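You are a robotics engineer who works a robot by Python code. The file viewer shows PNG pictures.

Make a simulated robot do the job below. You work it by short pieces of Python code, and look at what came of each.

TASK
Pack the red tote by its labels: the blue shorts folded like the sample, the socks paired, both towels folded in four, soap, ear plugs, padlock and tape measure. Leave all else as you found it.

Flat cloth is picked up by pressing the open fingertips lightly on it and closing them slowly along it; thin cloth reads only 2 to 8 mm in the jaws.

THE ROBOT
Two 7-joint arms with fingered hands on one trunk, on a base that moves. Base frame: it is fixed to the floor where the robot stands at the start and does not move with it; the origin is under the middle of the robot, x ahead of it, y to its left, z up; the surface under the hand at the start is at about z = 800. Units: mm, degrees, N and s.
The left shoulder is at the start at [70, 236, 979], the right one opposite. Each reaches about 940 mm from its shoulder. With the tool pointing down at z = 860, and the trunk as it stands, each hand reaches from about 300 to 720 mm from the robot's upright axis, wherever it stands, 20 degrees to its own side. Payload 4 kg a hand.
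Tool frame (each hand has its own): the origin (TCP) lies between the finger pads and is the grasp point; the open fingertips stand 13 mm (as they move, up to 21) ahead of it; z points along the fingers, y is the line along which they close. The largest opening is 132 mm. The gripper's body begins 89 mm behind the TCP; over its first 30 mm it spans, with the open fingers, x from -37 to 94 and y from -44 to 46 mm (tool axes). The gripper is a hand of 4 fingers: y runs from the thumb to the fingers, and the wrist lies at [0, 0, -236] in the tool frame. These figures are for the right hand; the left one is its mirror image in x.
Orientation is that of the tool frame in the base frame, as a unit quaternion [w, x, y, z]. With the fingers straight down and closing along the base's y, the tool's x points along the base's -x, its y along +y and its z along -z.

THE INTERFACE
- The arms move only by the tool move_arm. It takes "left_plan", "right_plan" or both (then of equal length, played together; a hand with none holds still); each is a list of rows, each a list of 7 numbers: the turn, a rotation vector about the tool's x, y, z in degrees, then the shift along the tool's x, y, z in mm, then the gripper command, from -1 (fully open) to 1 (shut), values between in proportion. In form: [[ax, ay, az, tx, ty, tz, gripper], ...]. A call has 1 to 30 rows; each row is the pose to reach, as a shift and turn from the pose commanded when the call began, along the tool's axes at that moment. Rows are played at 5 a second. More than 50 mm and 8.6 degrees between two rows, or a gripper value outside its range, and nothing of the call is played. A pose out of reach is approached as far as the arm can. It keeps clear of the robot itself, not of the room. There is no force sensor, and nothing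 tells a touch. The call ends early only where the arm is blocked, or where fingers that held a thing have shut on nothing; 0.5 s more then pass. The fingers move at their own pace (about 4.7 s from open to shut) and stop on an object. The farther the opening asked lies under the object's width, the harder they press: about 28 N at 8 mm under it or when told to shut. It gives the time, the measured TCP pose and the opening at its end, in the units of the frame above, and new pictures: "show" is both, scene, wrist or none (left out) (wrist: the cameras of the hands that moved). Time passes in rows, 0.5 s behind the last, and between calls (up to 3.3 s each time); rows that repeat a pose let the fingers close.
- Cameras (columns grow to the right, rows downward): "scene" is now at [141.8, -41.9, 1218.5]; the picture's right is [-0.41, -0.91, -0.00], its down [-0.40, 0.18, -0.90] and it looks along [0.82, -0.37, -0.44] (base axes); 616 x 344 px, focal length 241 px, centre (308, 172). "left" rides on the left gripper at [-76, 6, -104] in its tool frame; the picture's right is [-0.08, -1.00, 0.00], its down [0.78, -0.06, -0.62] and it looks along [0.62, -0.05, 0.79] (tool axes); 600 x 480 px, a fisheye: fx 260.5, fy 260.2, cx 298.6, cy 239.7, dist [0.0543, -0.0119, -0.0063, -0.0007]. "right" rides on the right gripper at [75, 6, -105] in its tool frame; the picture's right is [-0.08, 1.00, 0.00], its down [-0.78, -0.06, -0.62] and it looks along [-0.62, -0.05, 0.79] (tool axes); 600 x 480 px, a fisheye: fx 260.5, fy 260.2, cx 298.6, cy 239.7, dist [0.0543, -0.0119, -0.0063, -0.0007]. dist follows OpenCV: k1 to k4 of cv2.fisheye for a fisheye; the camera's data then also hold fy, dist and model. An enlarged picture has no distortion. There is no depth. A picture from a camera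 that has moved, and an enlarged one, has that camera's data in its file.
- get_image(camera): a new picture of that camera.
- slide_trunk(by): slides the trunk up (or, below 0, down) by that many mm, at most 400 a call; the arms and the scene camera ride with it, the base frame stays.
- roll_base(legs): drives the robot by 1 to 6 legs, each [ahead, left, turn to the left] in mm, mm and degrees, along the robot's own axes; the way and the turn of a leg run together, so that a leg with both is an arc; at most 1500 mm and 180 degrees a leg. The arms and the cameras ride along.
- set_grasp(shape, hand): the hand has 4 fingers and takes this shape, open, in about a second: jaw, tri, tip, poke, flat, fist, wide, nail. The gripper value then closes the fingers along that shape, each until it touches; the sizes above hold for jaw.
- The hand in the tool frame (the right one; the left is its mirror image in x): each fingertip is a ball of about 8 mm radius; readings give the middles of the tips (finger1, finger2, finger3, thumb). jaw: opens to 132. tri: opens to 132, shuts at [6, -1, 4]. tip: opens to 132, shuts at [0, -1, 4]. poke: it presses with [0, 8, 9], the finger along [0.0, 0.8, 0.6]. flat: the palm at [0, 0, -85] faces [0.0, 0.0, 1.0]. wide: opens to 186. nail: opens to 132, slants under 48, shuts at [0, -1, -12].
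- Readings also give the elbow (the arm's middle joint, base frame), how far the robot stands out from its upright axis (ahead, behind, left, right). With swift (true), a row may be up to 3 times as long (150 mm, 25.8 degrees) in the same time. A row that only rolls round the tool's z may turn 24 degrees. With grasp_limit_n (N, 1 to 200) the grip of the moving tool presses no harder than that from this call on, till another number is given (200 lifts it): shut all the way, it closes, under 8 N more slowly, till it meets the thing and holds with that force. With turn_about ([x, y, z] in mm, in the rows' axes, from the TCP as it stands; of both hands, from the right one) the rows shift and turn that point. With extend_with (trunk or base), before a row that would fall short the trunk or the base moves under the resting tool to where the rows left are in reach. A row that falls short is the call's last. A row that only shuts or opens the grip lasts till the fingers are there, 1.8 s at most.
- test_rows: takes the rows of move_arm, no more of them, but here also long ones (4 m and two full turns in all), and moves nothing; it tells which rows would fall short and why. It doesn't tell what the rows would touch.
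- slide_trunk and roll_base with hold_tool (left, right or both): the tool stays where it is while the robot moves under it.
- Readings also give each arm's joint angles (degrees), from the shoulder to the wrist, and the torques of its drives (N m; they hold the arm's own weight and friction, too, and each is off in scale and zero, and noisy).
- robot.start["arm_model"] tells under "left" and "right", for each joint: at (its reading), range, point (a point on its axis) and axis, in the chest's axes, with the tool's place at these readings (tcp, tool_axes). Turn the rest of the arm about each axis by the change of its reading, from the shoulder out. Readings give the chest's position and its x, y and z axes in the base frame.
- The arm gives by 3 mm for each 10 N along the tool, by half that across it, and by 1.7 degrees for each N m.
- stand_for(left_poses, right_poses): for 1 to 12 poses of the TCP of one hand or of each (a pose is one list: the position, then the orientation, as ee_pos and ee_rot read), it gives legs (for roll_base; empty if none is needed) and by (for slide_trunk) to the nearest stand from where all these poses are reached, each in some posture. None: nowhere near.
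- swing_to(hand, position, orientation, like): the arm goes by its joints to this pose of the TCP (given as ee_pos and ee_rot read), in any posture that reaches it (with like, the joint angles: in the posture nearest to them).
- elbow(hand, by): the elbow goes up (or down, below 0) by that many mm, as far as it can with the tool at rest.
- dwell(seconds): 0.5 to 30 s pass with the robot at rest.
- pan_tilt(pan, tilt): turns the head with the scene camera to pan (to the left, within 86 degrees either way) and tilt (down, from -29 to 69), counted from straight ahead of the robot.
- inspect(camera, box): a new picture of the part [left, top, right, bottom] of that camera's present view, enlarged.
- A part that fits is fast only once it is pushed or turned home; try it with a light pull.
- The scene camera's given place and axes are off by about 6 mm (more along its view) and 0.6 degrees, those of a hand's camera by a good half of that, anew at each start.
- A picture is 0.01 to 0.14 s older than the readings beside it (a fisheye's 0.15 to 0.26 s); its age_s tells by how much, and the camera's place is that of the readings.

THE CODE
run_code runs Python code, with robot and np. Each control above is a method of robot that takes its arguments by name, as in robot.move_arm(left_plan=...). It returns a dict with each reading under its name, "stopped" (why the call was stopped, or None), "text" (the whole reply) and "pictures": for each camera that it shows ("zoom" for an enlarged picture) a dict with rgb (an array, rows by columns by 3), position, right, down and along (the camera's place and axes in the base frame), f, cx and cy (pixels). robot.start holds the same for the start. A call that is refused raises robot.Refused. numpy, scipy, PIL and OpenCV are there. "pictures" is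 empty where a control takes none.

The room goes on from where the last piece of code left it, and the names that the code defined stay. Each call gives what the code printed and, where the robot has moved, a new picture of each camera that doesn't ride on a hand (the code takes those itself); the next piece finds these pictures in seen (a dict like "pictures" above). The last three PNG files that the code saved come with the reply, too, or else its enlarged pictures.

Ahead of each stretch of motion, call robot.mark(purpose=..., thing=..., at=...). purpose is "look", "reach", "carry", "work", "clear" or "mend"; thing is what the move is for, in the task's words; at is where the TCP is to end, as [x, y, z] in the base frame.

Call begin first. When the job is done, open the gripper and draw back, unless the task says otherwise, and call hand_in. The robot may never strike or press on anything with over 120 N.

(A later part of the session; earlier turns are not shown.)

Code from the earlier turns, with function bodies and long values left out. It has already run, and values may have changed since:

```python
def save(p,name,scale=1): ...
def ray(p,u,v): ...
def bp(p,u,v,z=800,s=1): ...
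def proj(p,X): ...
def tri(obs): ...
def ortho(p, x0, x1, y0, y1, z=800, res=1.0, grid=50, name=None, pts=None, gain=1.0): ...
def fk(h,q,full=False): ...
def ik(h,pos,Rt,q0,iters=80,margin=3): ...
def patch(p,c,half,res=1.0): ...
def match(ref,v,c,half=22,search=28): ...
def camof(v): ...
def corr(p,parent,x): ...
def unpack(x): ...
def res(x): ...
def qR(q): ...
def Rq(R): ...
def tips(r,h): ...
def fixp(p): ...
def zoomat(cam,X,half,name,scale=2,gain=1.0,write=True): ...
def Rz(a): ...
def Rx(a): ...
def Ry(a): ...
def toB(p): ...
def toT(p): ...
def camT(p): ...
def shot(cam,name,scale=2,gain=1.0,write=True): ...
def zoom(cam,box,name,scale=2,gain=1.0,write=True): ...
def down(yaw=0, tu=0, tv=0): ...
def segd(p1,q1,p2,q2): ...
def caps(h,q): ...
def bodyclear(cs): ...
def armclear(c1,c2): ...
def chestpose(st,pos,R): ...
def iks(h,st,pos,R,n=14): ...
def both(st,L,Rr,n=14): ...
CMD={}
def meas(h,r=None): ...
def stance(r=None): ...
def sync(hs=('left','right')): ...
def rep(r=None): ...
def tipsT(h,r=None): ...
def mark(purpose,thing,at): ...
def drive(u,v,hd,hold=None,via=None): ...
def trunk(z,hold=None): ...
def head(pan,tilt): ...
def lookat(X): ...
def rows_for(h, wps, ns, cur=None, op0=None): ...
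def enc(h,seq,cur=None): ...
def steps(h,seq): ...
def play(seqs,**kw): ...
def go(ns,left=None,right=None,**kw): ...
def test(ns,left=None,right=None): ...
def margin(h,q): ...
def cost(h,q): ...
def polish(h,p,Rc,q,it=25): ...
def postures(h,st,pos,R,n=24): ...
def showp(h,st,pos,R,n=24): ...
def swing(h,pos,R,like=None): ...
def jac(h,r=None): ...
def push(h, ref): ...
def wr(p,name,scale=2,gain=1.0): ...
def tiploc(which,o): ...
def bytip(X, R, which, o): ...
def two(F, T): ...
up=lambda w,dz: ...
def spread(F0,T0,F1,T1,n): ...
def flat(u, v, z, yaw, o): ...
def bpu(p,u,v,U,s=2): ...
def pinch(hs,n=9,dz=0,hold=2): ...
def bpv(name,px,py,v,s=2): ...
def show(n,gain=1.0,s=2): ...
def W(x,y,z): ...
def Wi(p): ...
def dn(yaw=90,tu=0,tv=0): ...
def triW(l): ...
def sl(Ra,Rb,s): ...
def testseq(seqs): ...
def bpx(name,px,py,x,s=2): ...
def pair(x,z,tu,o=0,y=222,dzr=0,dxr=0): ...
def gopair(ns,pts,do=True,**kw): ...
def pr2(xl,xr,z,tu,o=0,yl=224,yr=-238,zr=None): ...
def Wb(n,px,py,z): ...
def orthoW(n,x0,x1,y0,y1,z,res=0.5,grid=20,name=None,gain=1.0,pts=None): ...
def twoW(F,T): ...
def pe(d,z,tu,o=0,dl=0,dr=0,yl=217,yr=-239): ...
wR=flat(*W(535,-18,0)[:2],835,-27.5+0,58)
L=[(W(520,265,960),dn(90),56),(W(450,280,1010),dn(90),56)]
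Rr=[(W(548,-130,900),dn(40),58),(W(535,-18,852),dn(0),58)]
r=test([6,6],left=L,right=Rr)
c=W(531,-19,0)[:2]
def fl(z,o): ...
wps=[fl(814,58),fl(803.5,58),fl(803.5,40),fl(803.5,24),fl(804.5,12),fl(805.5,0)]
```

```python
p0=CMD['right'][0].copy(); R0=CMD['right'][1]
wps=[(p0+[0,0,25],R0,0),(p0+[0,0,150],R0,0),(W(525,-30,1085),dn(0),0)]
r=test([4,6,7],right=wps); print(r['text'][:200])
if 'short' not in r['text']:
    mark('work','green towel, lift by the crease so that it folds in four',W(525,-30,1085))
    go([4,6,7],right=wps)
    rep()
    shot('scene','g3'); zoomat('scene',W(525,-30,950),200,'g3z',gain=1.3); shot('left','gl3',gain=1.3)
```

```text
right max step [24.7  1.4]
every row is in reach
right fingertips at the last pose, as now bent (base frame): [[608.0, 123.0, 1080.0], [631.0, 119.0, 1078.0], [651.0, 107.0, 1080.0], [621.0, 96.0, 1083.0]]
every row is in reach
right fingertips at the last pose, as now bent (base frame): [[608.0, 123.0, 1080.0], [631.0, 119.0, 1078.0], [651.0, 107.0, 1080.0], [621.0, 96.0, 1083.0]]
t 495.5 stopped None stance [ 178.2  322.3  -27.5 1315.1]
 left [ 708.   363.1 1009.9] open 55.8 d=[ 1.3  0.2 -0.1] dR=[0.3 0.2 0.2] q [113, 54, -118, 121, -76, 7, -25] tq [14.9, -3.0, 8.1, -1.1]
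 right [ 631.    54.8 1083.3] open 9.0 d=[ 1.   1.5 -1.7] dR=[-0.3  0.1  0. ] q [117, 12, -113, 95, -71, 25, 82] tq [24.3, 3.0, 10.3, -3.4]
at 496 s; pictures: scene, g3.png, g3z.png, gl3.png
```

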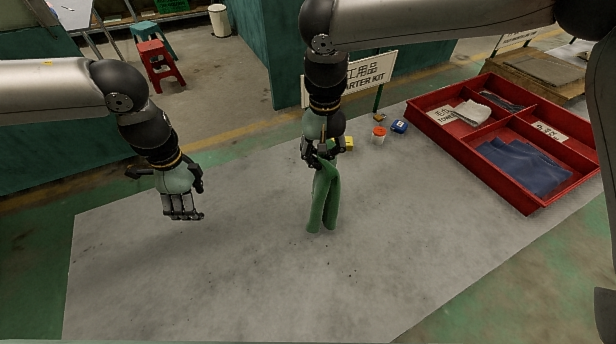

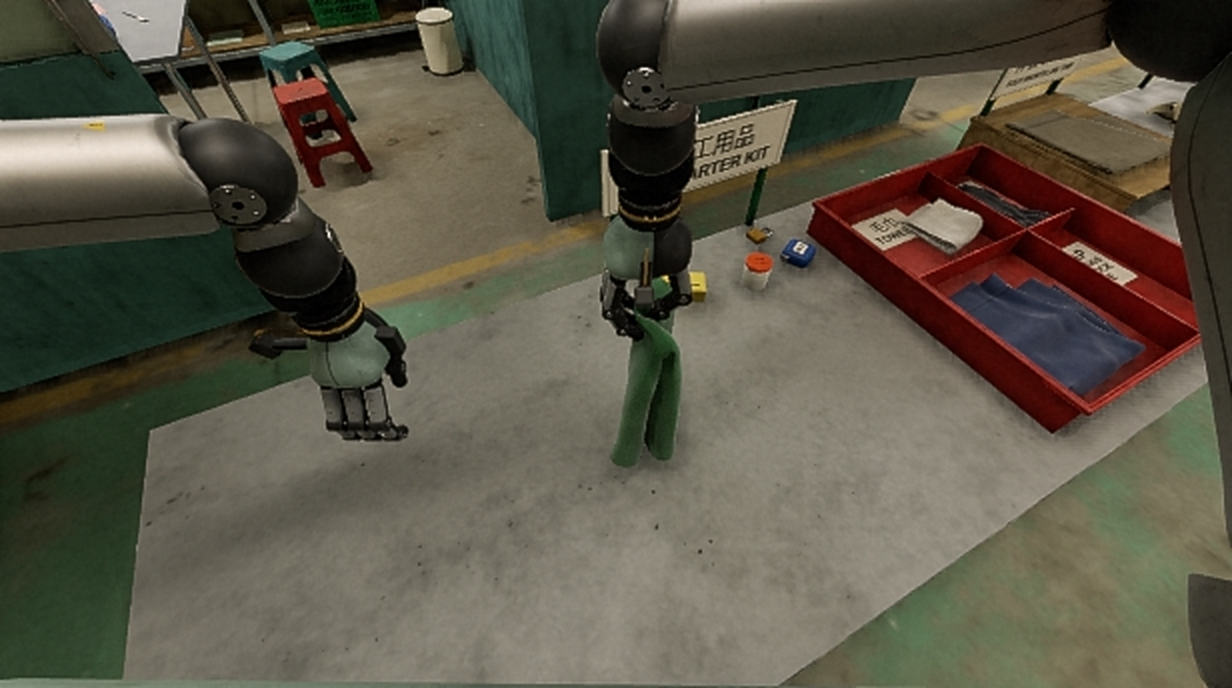

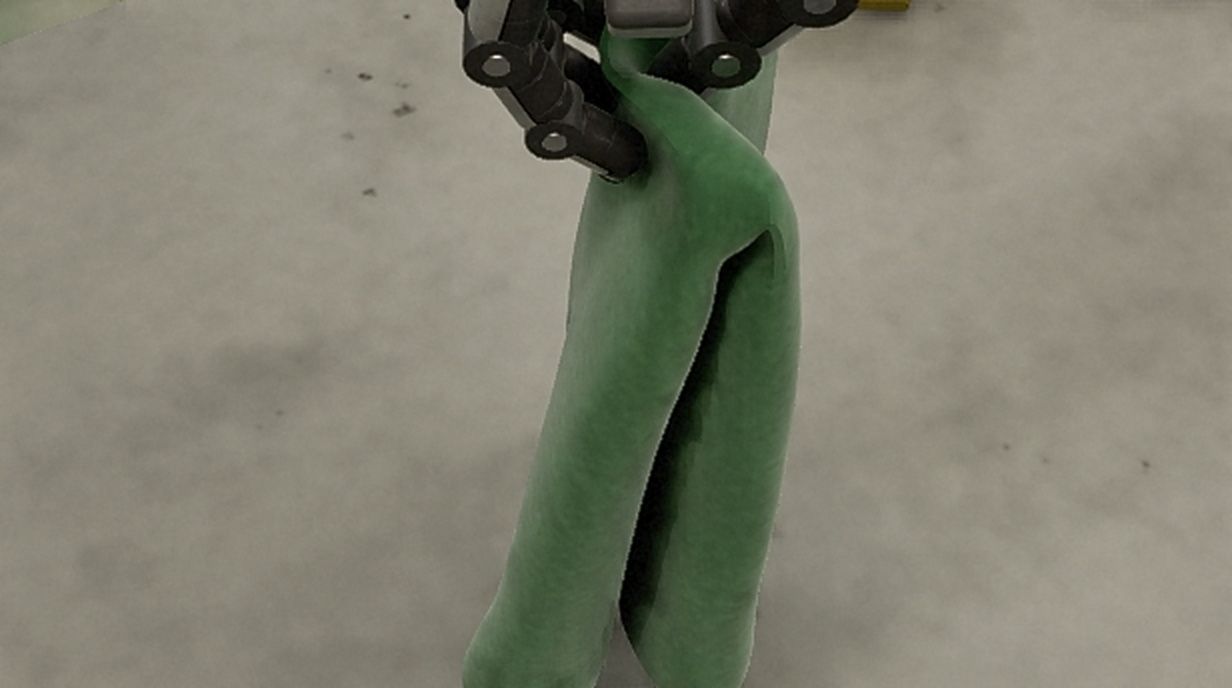

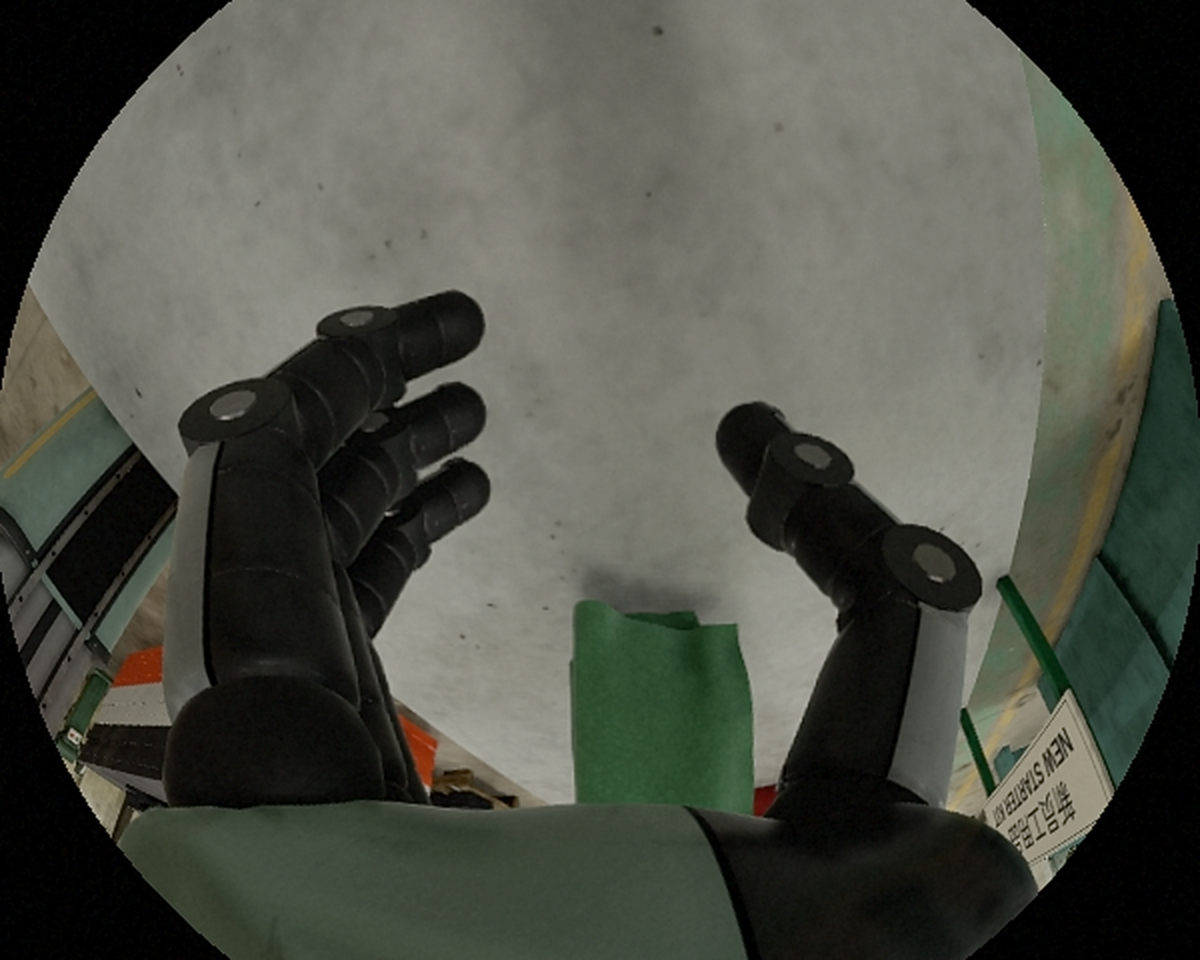

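```python
zoomat('left',W(525,-10,850),130,'gl3z',gain=1.6); shot('right','gr3',gain=1.3)
zoomat('scene',W(510,-20,850),120,'g3y',gain=1.4)
print('near-left corner',triW([('g3',628,465,2),('gl3',580,601,2)]))
```

```text
near-left corner (array([458.8, -17.4, 821.4]), [1.7, 1.7])
at 500 s; pictures: gl3z.png, gr3.png, g3y.png
```

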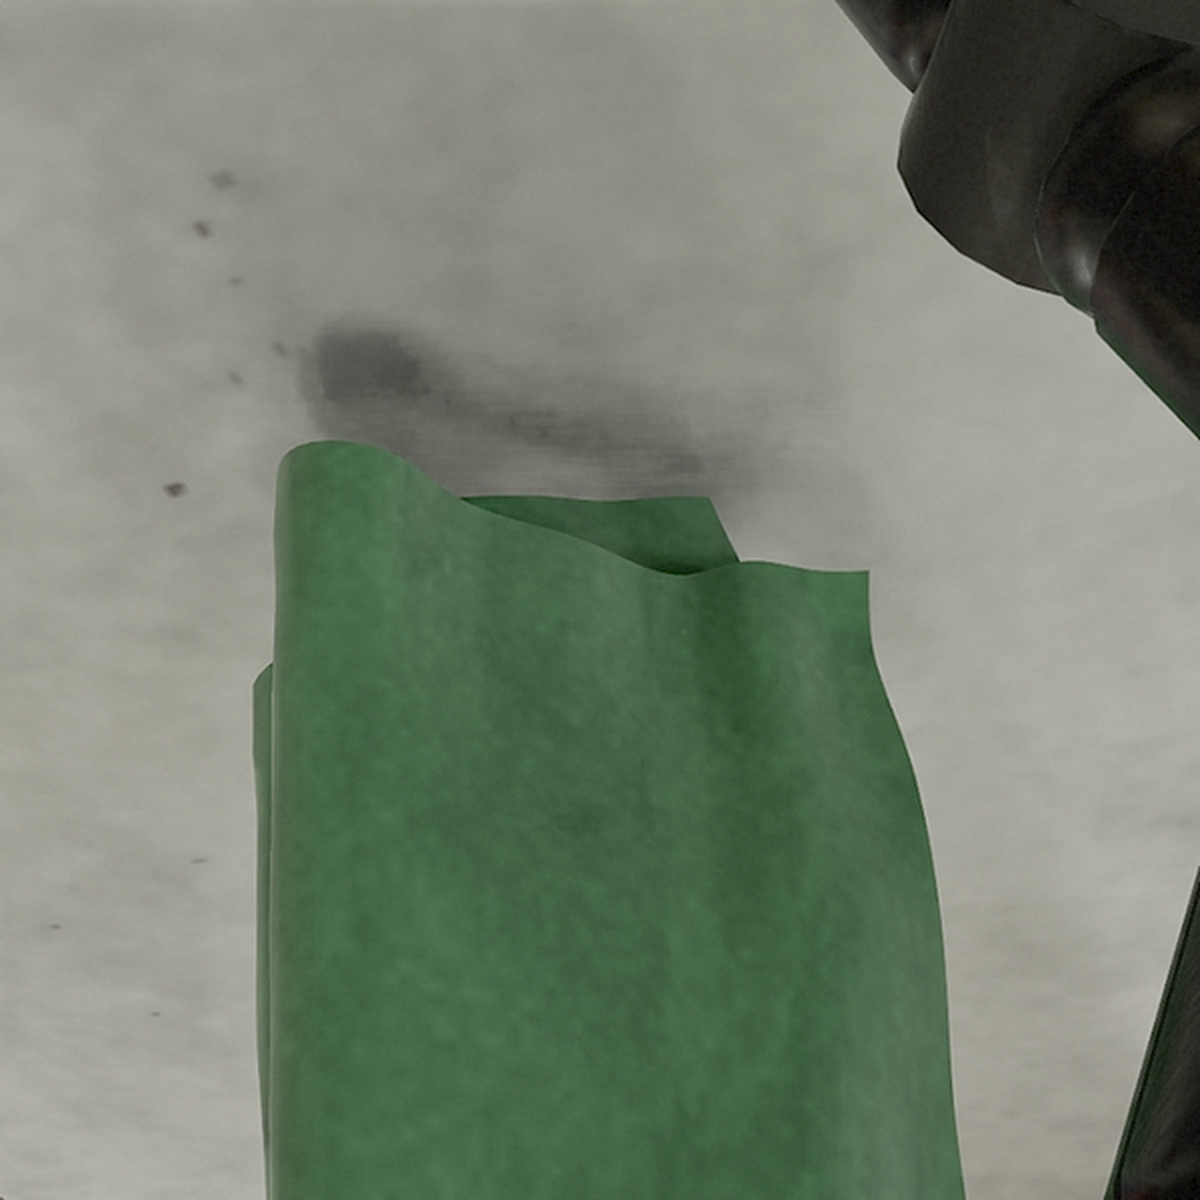

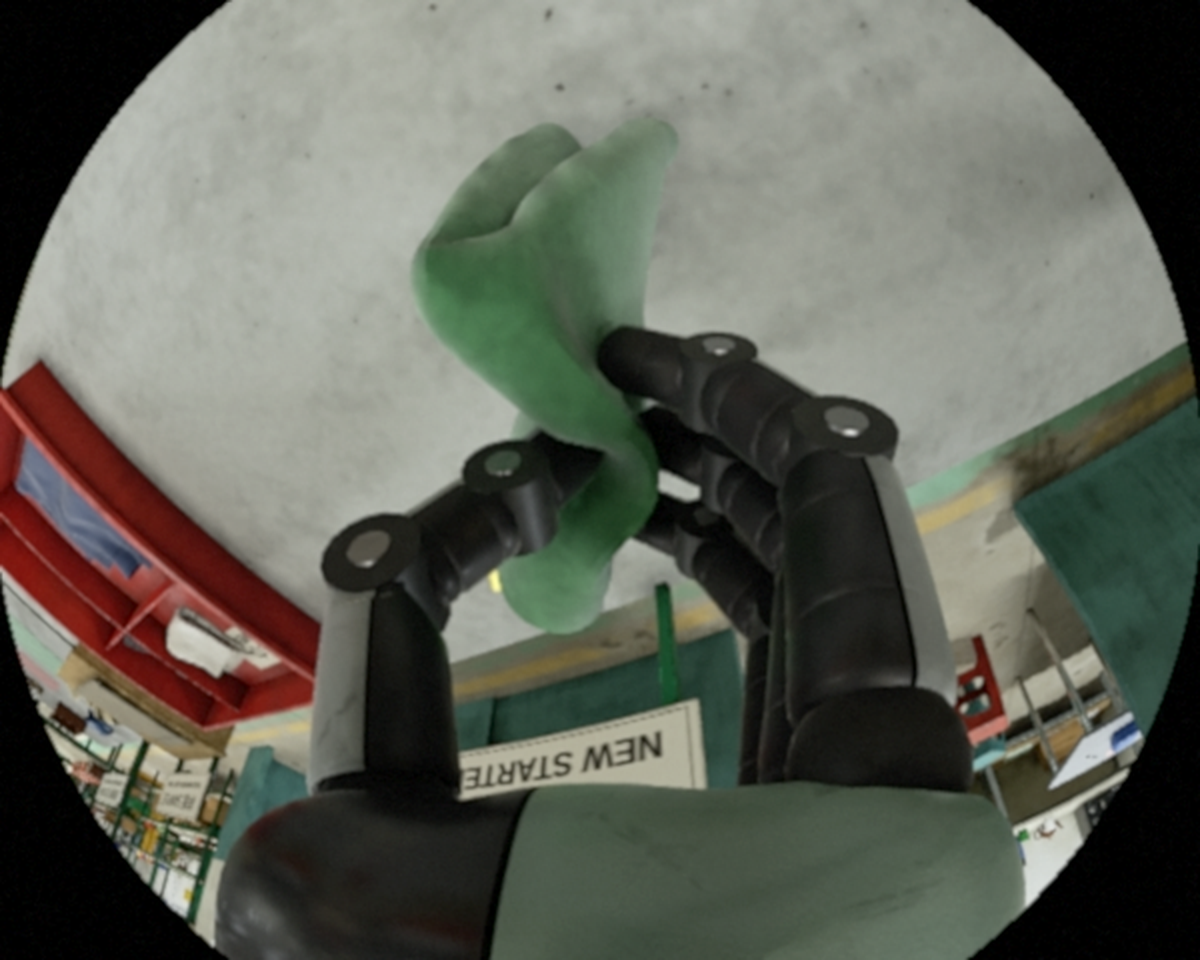

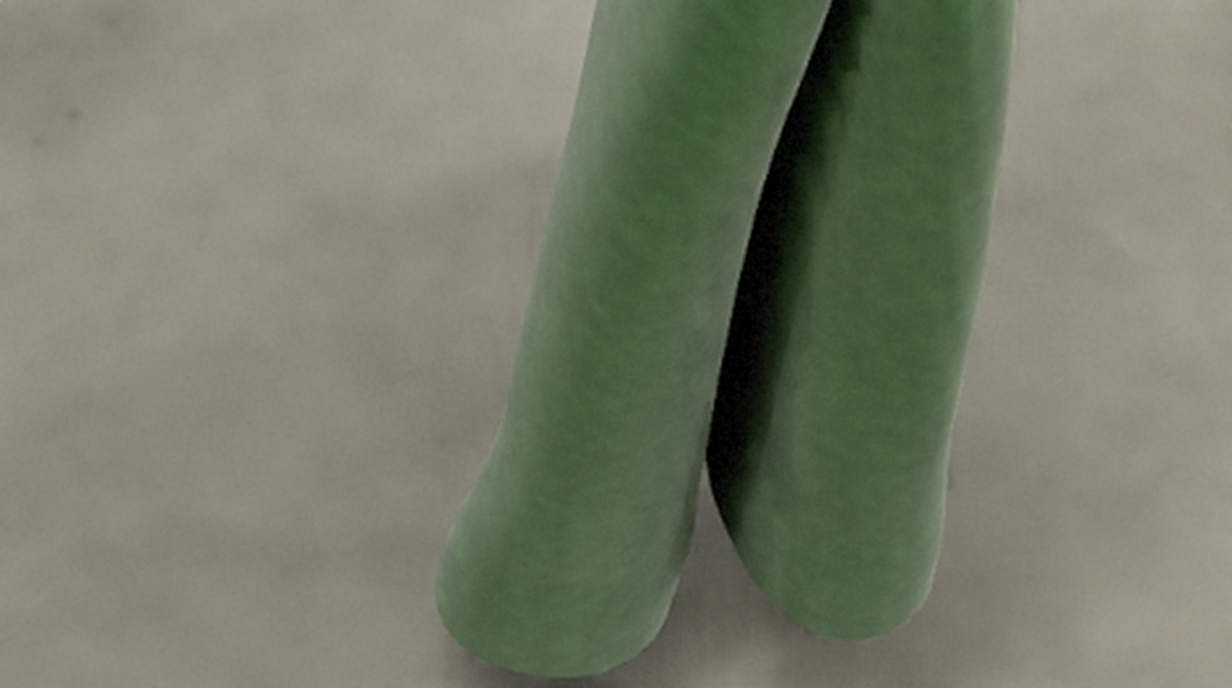

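```python
wps=[(W(560,-60,1140),dn(45,12),0),(W(600,-80,1185),dn(90,28),0)]
r=test([7,7],right=wps); print(r['text'][:300])
for st in [(172,-590,0,1316)]:
    for p in [(860,-671,1175),(865,-671,1075),(740,-671,965),(678,-671,874)]:
        print(st,p); showp('right',st,np.array(p,float),down(90,30))
```

```text
right max step [10.9  7. ]
every row is in reach
right fingertips at the last pose, as now bent (base frame): [[659.0, 10.0, 1175.0], [663.0, 34.0, 1171.0], [677.0, 53.0, 1175.0], [681.0, 26.0, 1186.0]]
every row is in reach
right fingertips at the last pose, as now bent (base frame): [[659.0, 10.0, 1175.0], [663.0, 34.0, 1171.0], [677.0, 53.0, 1175.0], [681.0, 26.0, 1186.0]]
(172, -590, 0, 1316) (860, -671, 1175)
   right [124, 15, -120, 87, -62, 5, -18] margin 22 body 168 elbow [ 359. -300.  181.]
(172, -590, 0, 1316) (865, -671, 1075)
   right [111, 17, -117, 87, -60, -7, -20] margin 23 body 175 elbow [ 390. -309.  110.]
   right [39, -7, -12, 92, -21, -104, -146] margin 11 body 115 elbow [ 308. -185. -247.]
   right [49, 4, -42, 87, 62, -108, 159] margin 7 body 152 elbow [ 346. -238. -209.]
(172, -590, 0, 1316) (740, -671, 965)
   right [103, 20, -120, 110, -61, -27, -3] margin 23 body 175 elbow [ 398. -329.   61.]
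   right [15, 4, -24, 114, -16, -99, -140] margin 15 body 107 elbow [ 187. -244. -327.]
   right [36, 19, -62, 109, 70, -105, 173] margin 0 body 137 elbow [ 278. -321. -263.]
(172, -590, 0, 1316) (678, -671, 874)
   right [8, 17, -34, 116, -21, -88, -121] margin 27 body 120 elbow [ 140. -319. -330.]
   right [86, 21, -118, 112, -63, -44, -2] margin 21 body 175 elbow [ 400. -334.  -33.]
   right [21, 19, -63, 111, 75, -90, 170] margin 2 body 114 elbow [ 201. -320. -310.]
at 500 s; pictures: scene
```

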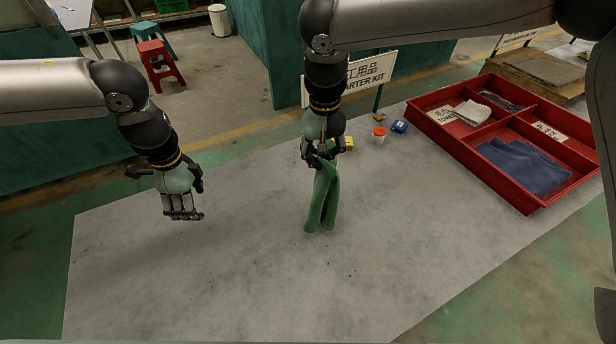

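```python
mark('carry','green towel to the TOWELS compartment',np.array([678,-671,874.]))
go([7,7],right=wps)
drive(172,-590,0); sync()
rep()
shot('scene','g4'); shot('right','gr4',gain=1.3)
ortho('g4',620,960,-960,-520,z=806,res=0.6,grid=50,name='g4o',gain=1.3)
```

```text
t 507.9 stopped None stance [ 179.4 -583.8    1.2 1315.1]
 left [ 625.7 -294.  1010.2] open 55.8 d=[0. 0. 0.] dR=[0. 0. 0.] q [113, 54, -118, 121, -76, 7, -25] tq [14.1, -3.5, 8.2, -1.7]
 right [ 781.1 -650.3 1183.7] open 8.6 d=[0. 0. 0.] dR=[0. 0. 0.] q [137, 18, -124, 108, -58, 9, -2] tq [20.8, 2.1, 8.1, -5.0]
at 508 s; pictures: scene, g4.png, gr4.png, g4o.png
```

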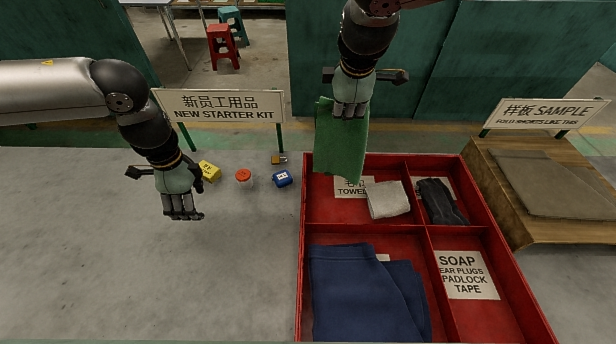

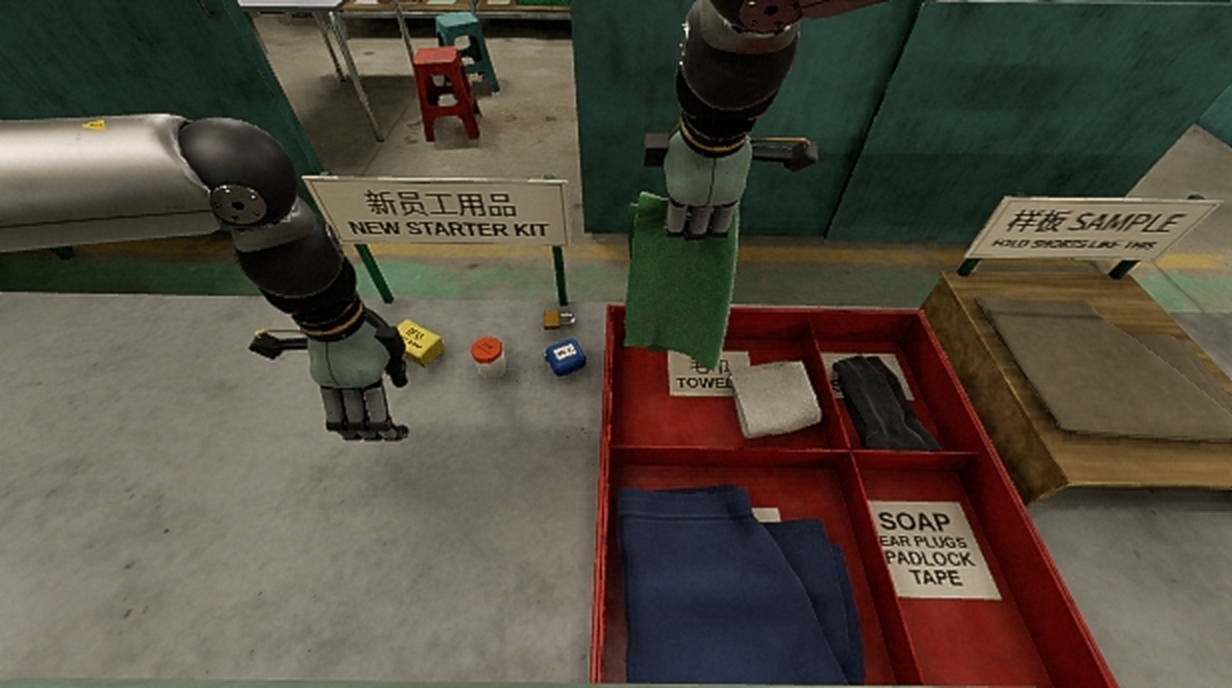

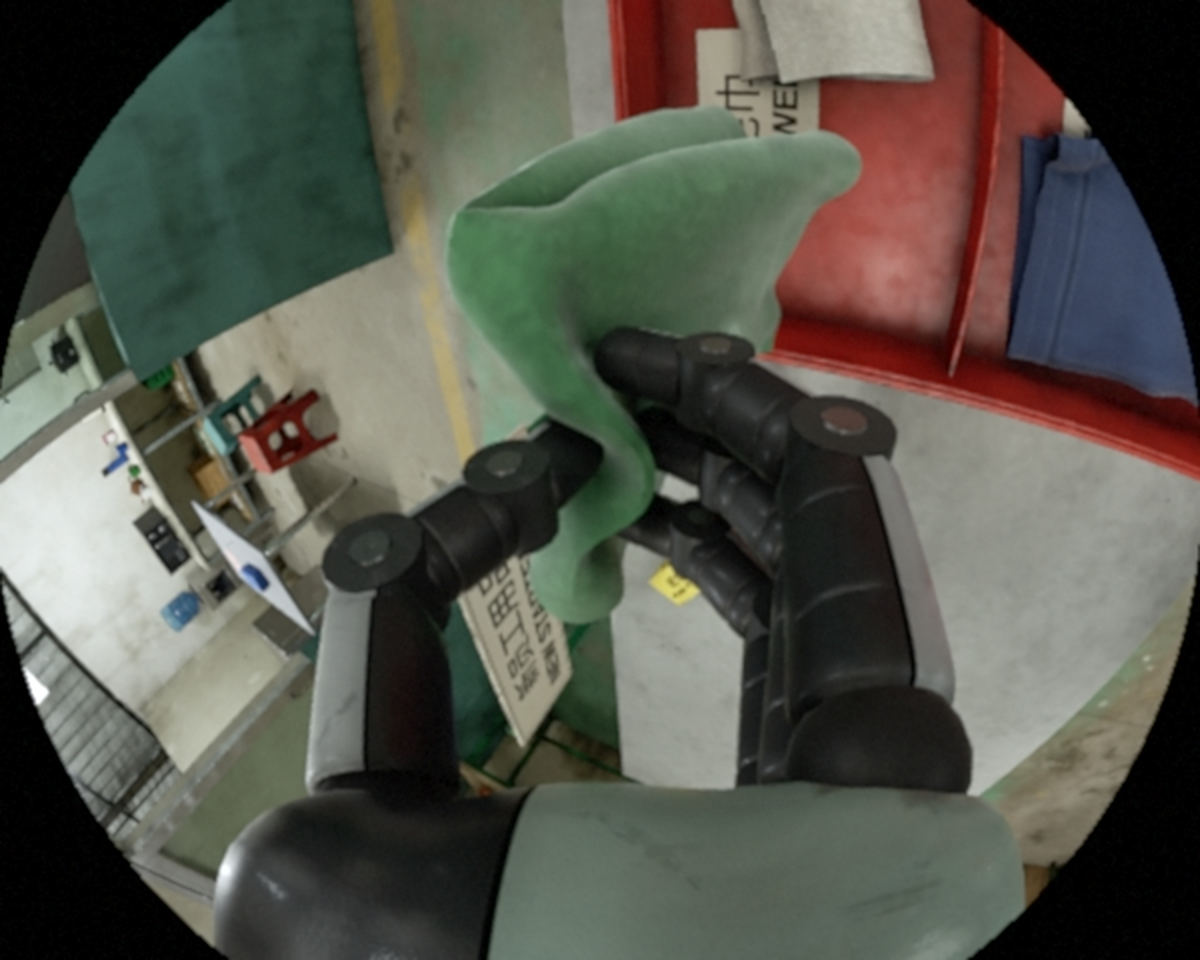

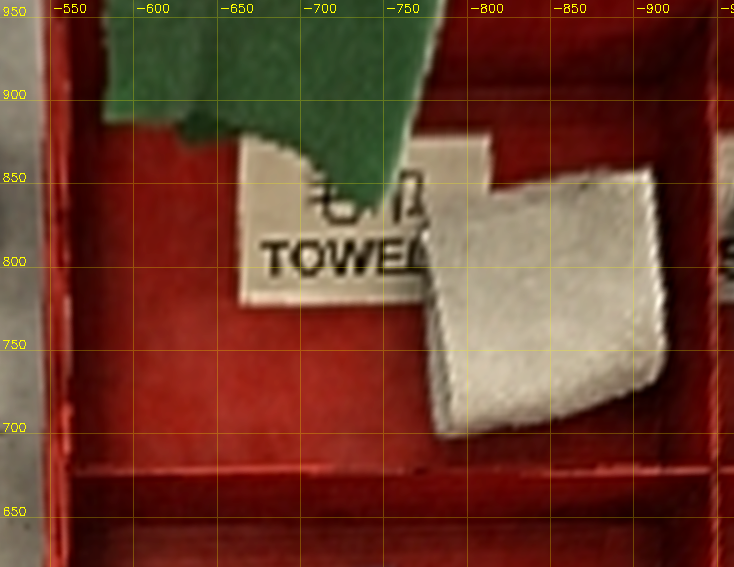

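```python
print('near-right',tri([('g4',712,370,2),('gr4',860,165,2)]))
shot('left','gl4',gain=1.4)
zoomat('left',np.array([790,-650,900.]),200,'gl4z',gain=1.6)
zoomat('scene',np.array([790,-650,930.]),130,'g4z',gain=1.6)
```

```text
near-right (array([ 740.2, -711.8,  933.8]), [2.2, 2.2])
at 510 s; pictures: gl4.png, gl4z.png, g4z.png
```

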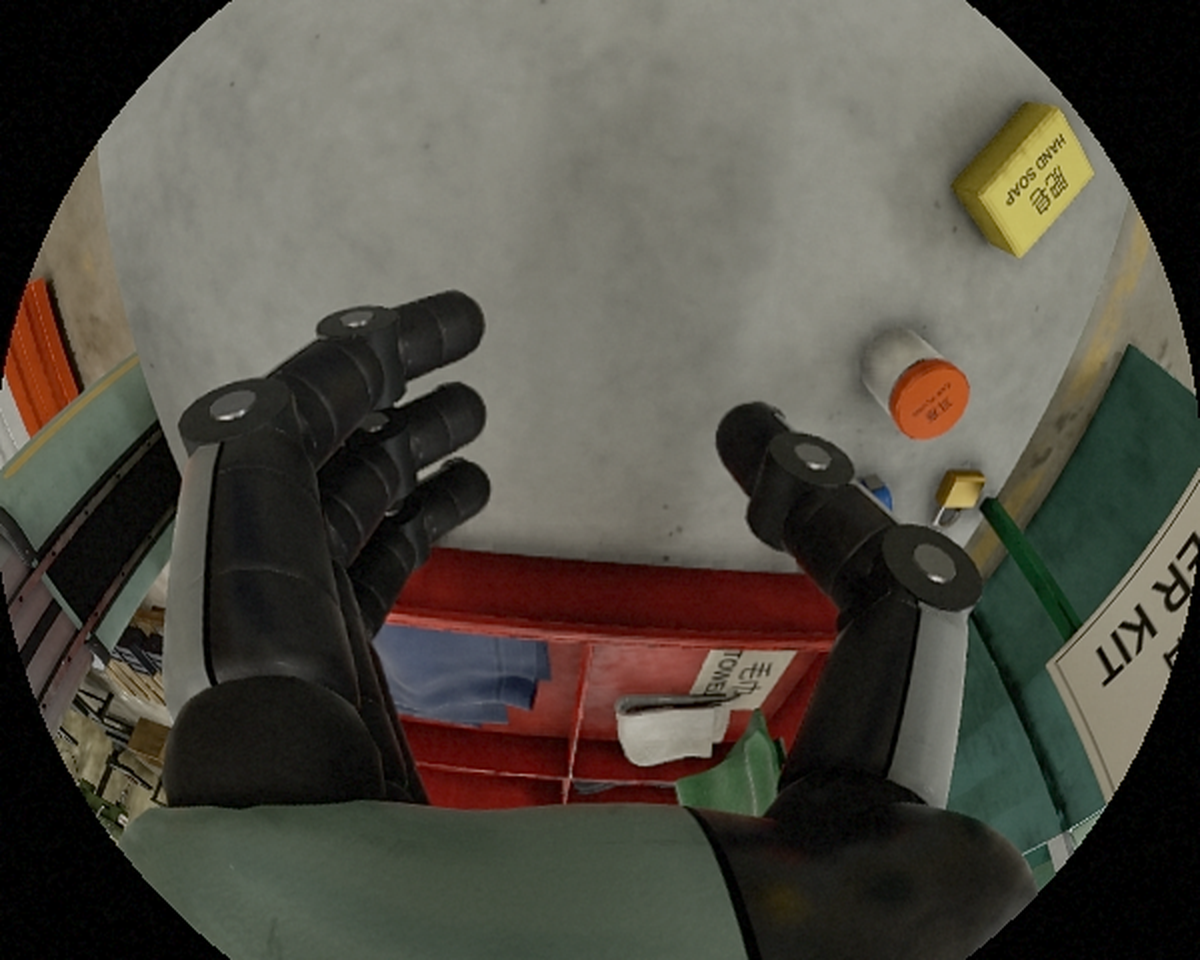

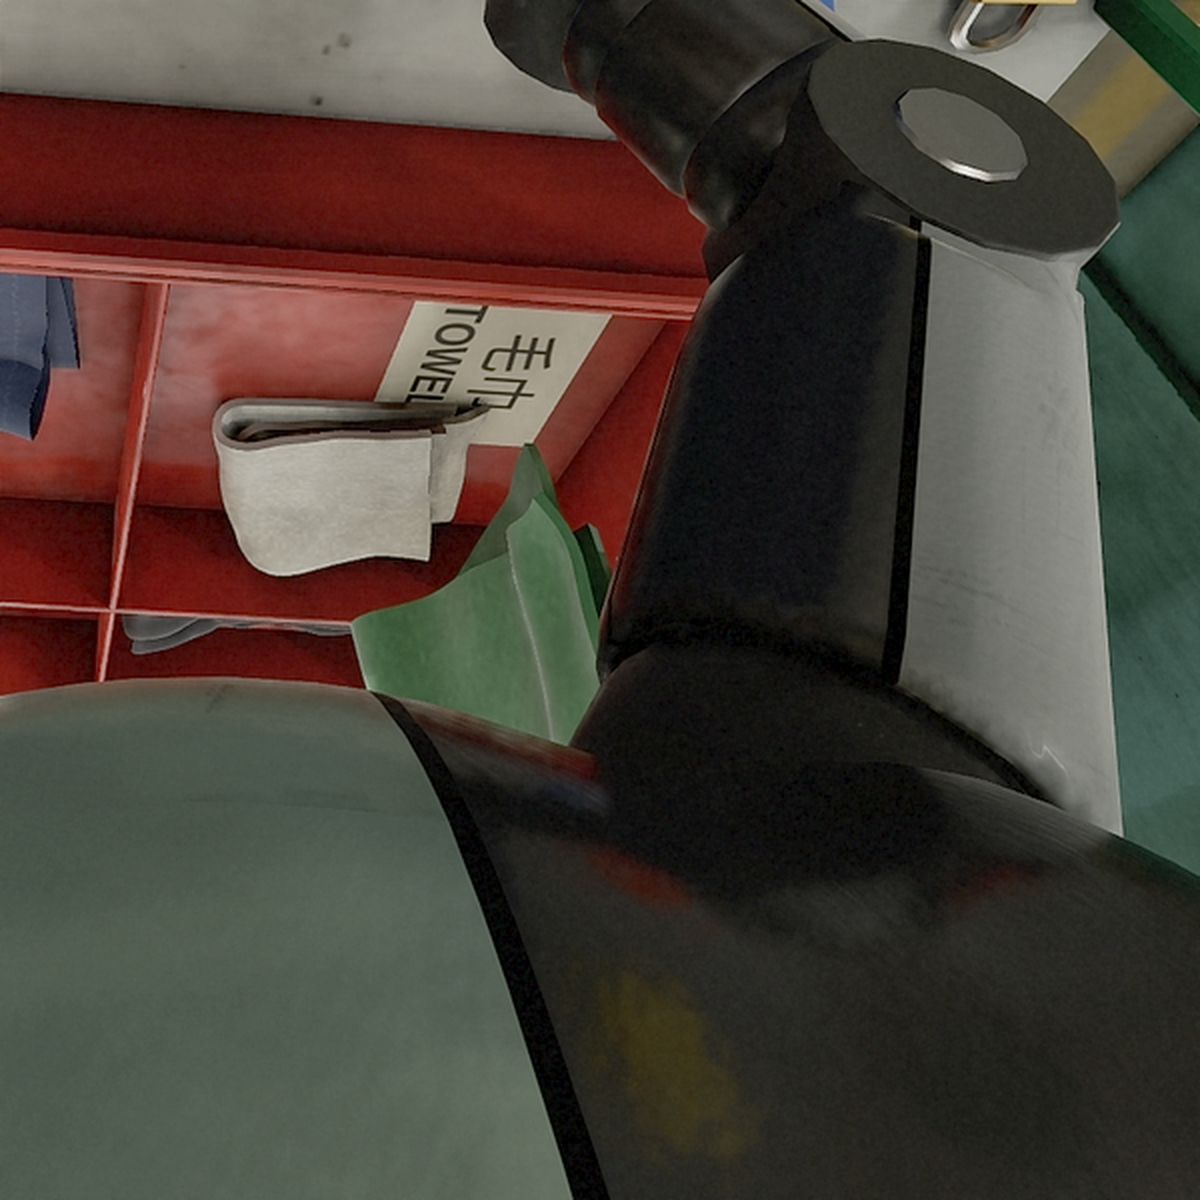

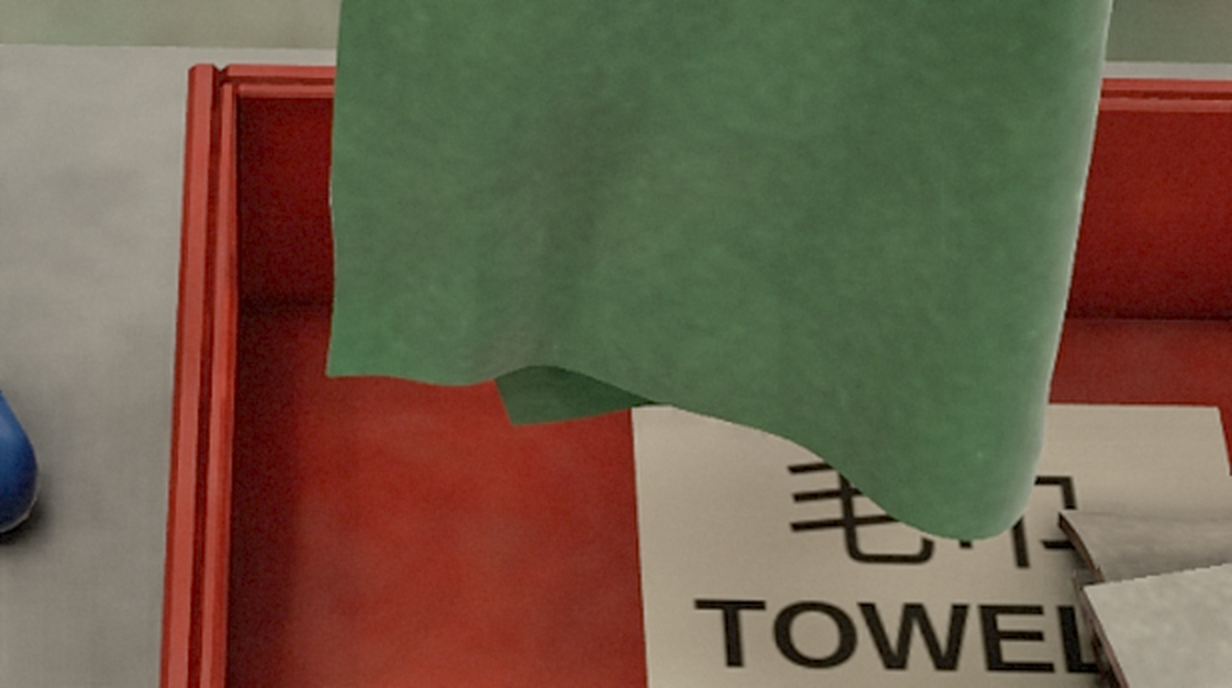

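```python
print('outer left',tri([('g4z',328,375,2),('gl4z',535,500,2)]))
print('inner left',tri([('g4z',512,424,2),('gl4z',528,445,2)]))
print('near right',tri([('g4z',975,538,2),('gl4z',352,625,2)]))
print('far right',tri([('gr4',728,110,2),('gl4z',590,525,2)]))
print('floor far edge',bp('g4z',300,303,805,2),bp('g4z',1150,320,805,2),'left edge',bp('g4z',240,305,805,2),bp('g4z',228,680,805,2))
print('beige', bp('g4z',1060,515,815,2), bp('g4z',1085,585,825,2))
```

```text
outer left (array([ 776.4, -584.6,  945.7]), [4.0, 4.0])
inner left (array([ 796.8, -625.6,  905.7]), [4.8, 4.8])
near right (array([ 741.6, -716.2,  940.9]), [4.6, 4.6])
far right (array([ 850.8, -732.6,  889.5]), [17.5, 17.5])
floor far edge [ 909.  -578.1  805. ] [ 908.3 -800.5  805. ] left edge [ 907.9 -562.4  805. ] [ 789.7 -562.6  805. ]
beige [ 836.6 -766.7  815. ] [ 808.3 -767.5  825. ]
at 510 s; pictures: none, as the robot has not moved
```

```python
V=-665
def Pq(u,z,tu=30,o=0,v=None): return (np.array([u,V if v is None else v,z],float),down(90,tu),o)
wps=[Pq(848,1152,28,v=-660),Pq(870,1097,28),Pq(850,1063,28),Pq(793,1030,30)]
ns=[5,4,3,4]
r=test(ns,right=wps); print(r['text'][:200])
if 'short' not in r['text']:
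    mark('carry','green towel, lay it into the TOWELS compartment',np.array([680,V,876.]))
    go(ns,right=wps); rep()
    zoomat('left',np.array([830,-660,870.]),170,'gl5z',gain=1.6)
    shot('right','gr5',gain=1.3)
    zoomat('scene',np.array([800,-680,880.]),200,'g5z',gain=1.5)
```

```text
right max step [19.   0.8]
every row is in reach
right fingertips at the last pose, as now bent (base frame): [[839.0, -624.0, 1022.0], [833.0, -602.0, 1018.0], [837.0, -578.0, 1024.0], [851.0, -601.0, 1033.0]]
every row is in reach
right fingertips at the last pose, as now bent (base frame): [[839.0, -624.0, 1022.0], [833.0, -602.0, 1018.0], [837.0, -578.0, 1024.0], [851.0, -601.0, 1033.0]]
t 514.5 stopped None stance [ 179.4 -584.     1.2 1315.5]
 left [ 626.3 -295.2 1010. ] open 55.8 d=[ 0.6 -1.3 -0.2] dR=[0. 0. 0.] q [113, 54, -118, 121, -76, 7, -25] tq [15.0, -3.0, 8.2, -1.3]
 right [ 793.6 -665.2 1029.6] open 8.6 d=[ 0.6 -0.2 -0.4] dR=[ 0.2  0.5 -0.2] q [116, 19, -126, 108, -56, -14, -3] tq [24.4, 1.4, 10.1, -3.0]
at 515 s; pictures: scene, gl5z.png, gr5.png, g5z.png
```

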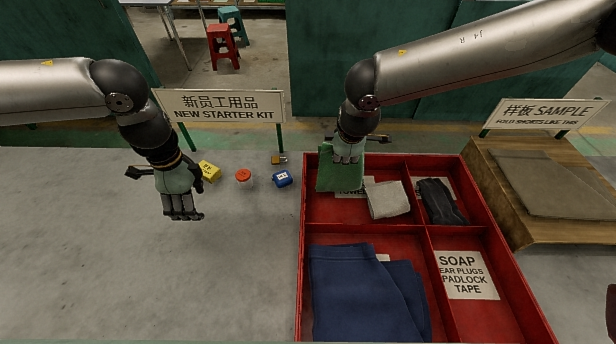

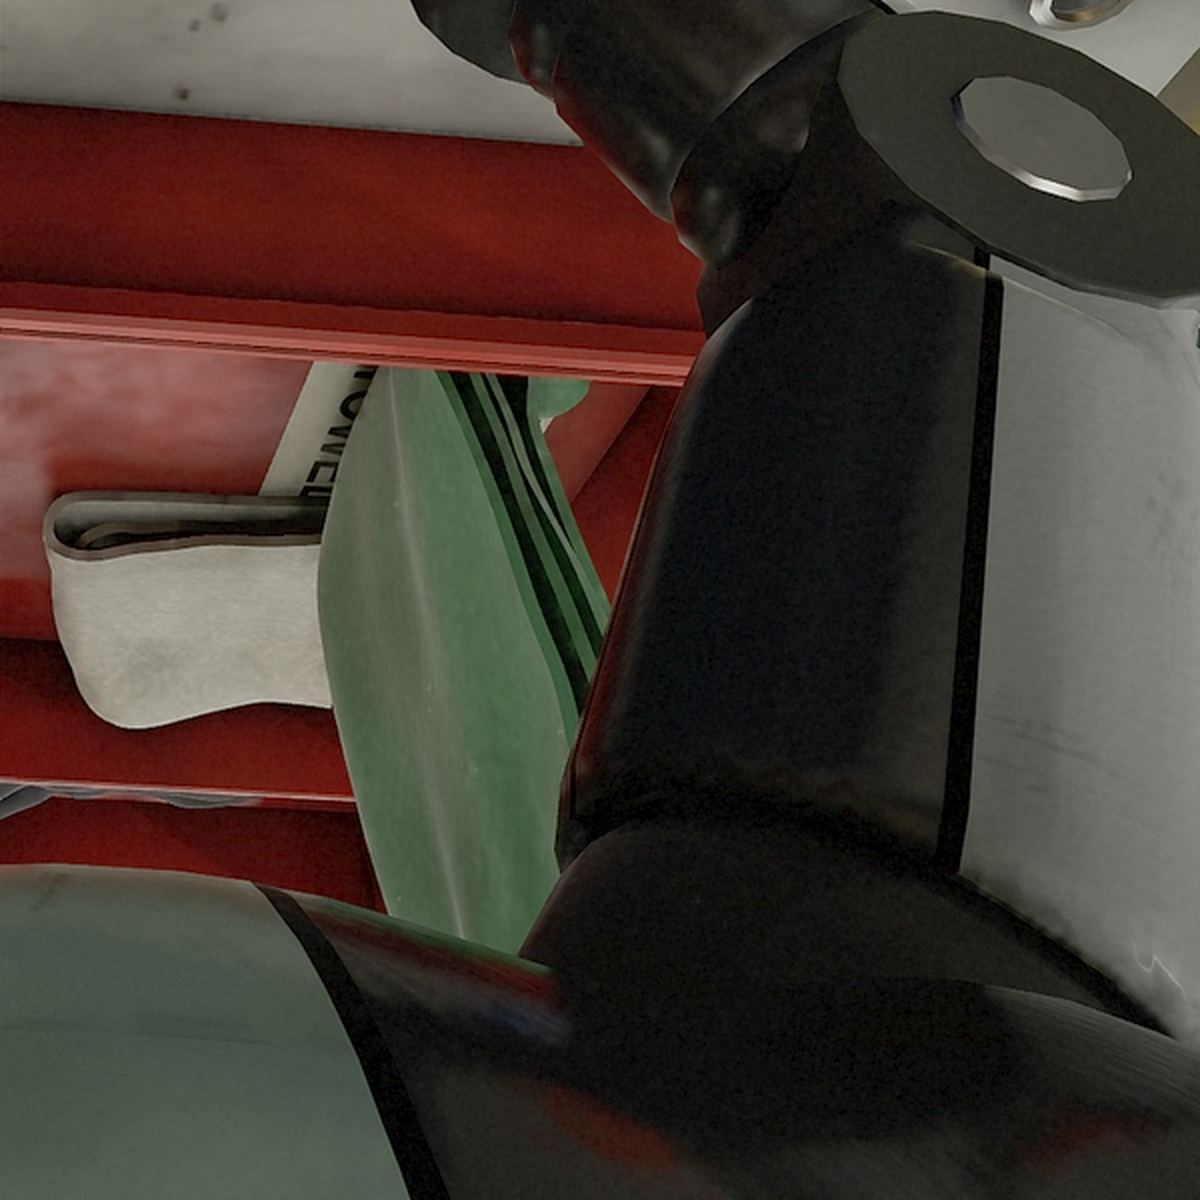

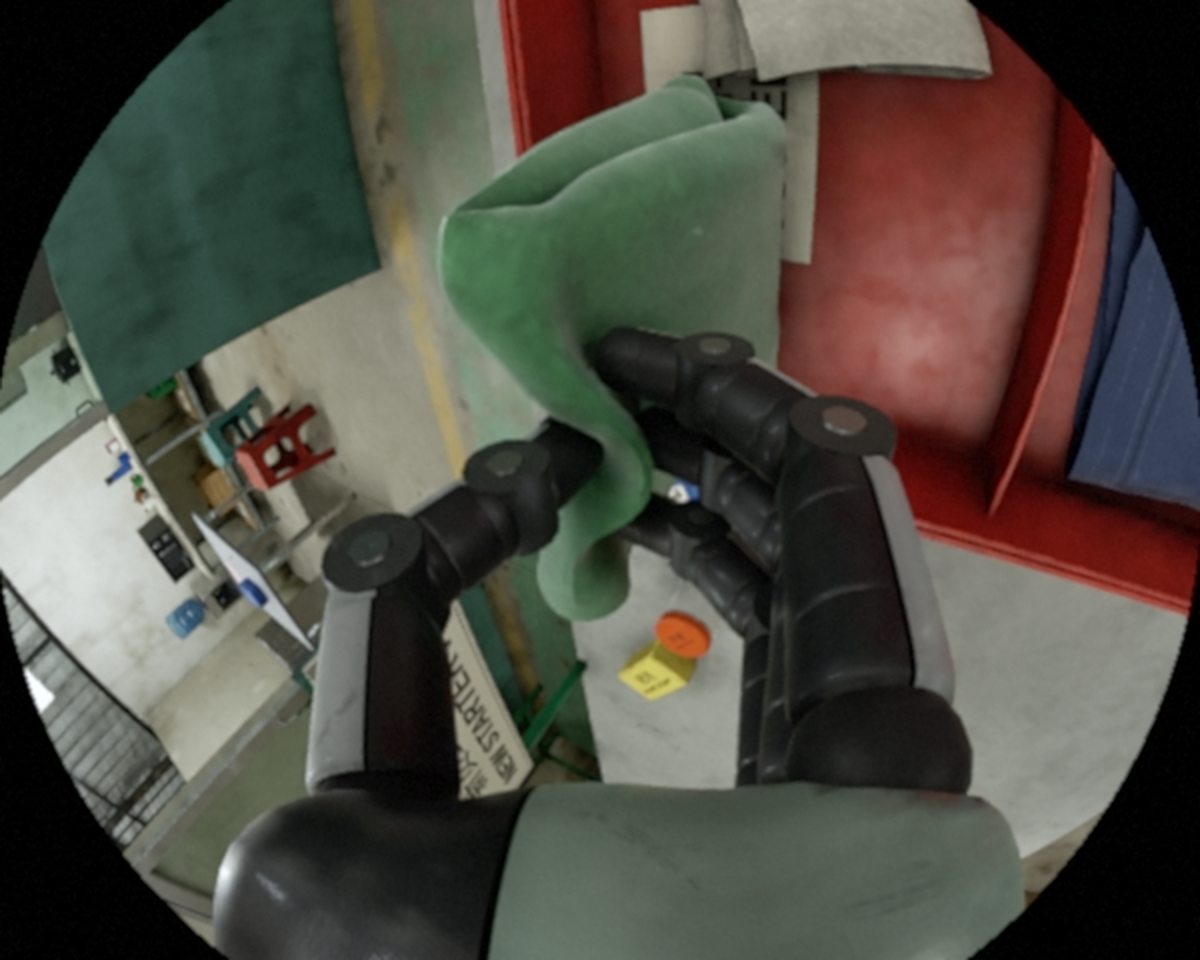

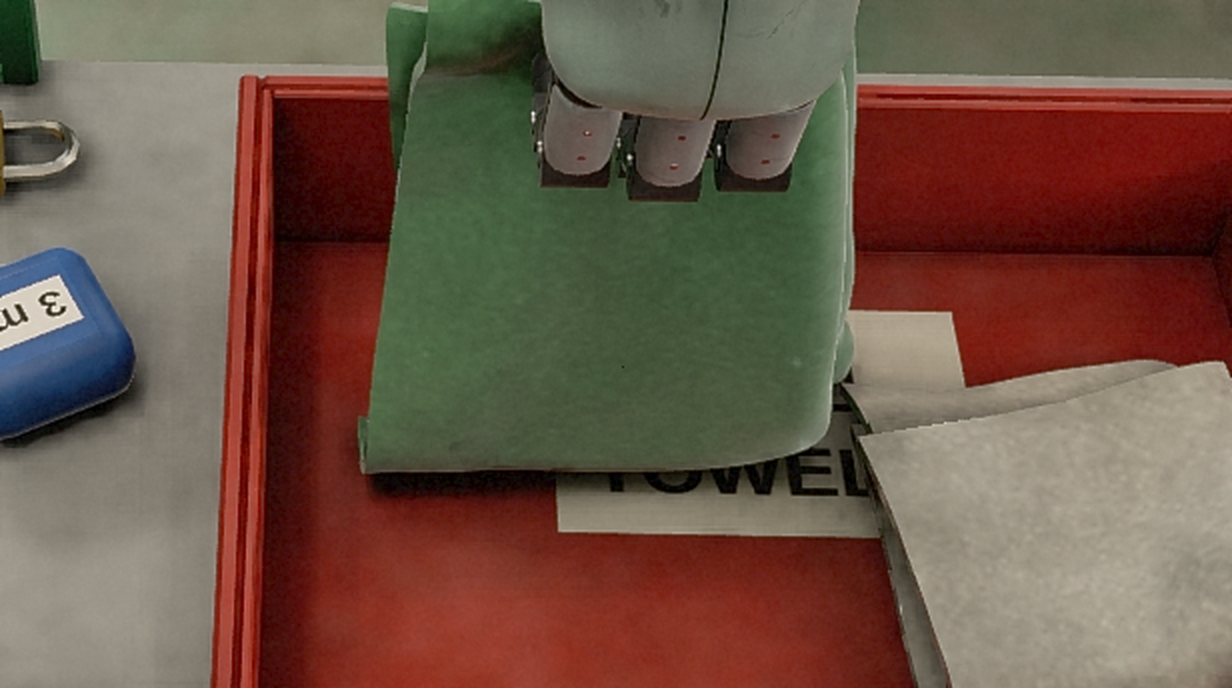

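```python
print('far half right end',bp('gr5',690,76,815,2),' near half right end',bp('gr5',722,100,808,2), bp('g5z',850,325,818,2), bp('g5z',845,378,810,2))
print('near layer left corner',bp('g5z',360,417,808,2),'bend',bp('g5z',365,472,815,2),bp('g5z',600,470,815,2))
print('far end seen from left',bp('gl5z',588,382,825,2),bp('gl5z',588,382,815,2))
zoomat('right',np.array([850,-730,815.]),80,'gr5z',gain=1.5)
```

```text
far half right end [ 849.9 -770.1  815. ]  near half right end [ 834.3 -755.8  808. ] [ 862.3 -772.3  818. ] [ 844.3 -769.7  810. ]
near layer left corner [ 824.3 -595.1  808. ] bend [ 795.8 -596.8  815. ] [ 798.5 -678.5  815. ]
far end seen from left [ 879.4 -661.5  825. ] [ 888.5 -676.8  815. ]
at 515 s; pictures: gr5z.png
```

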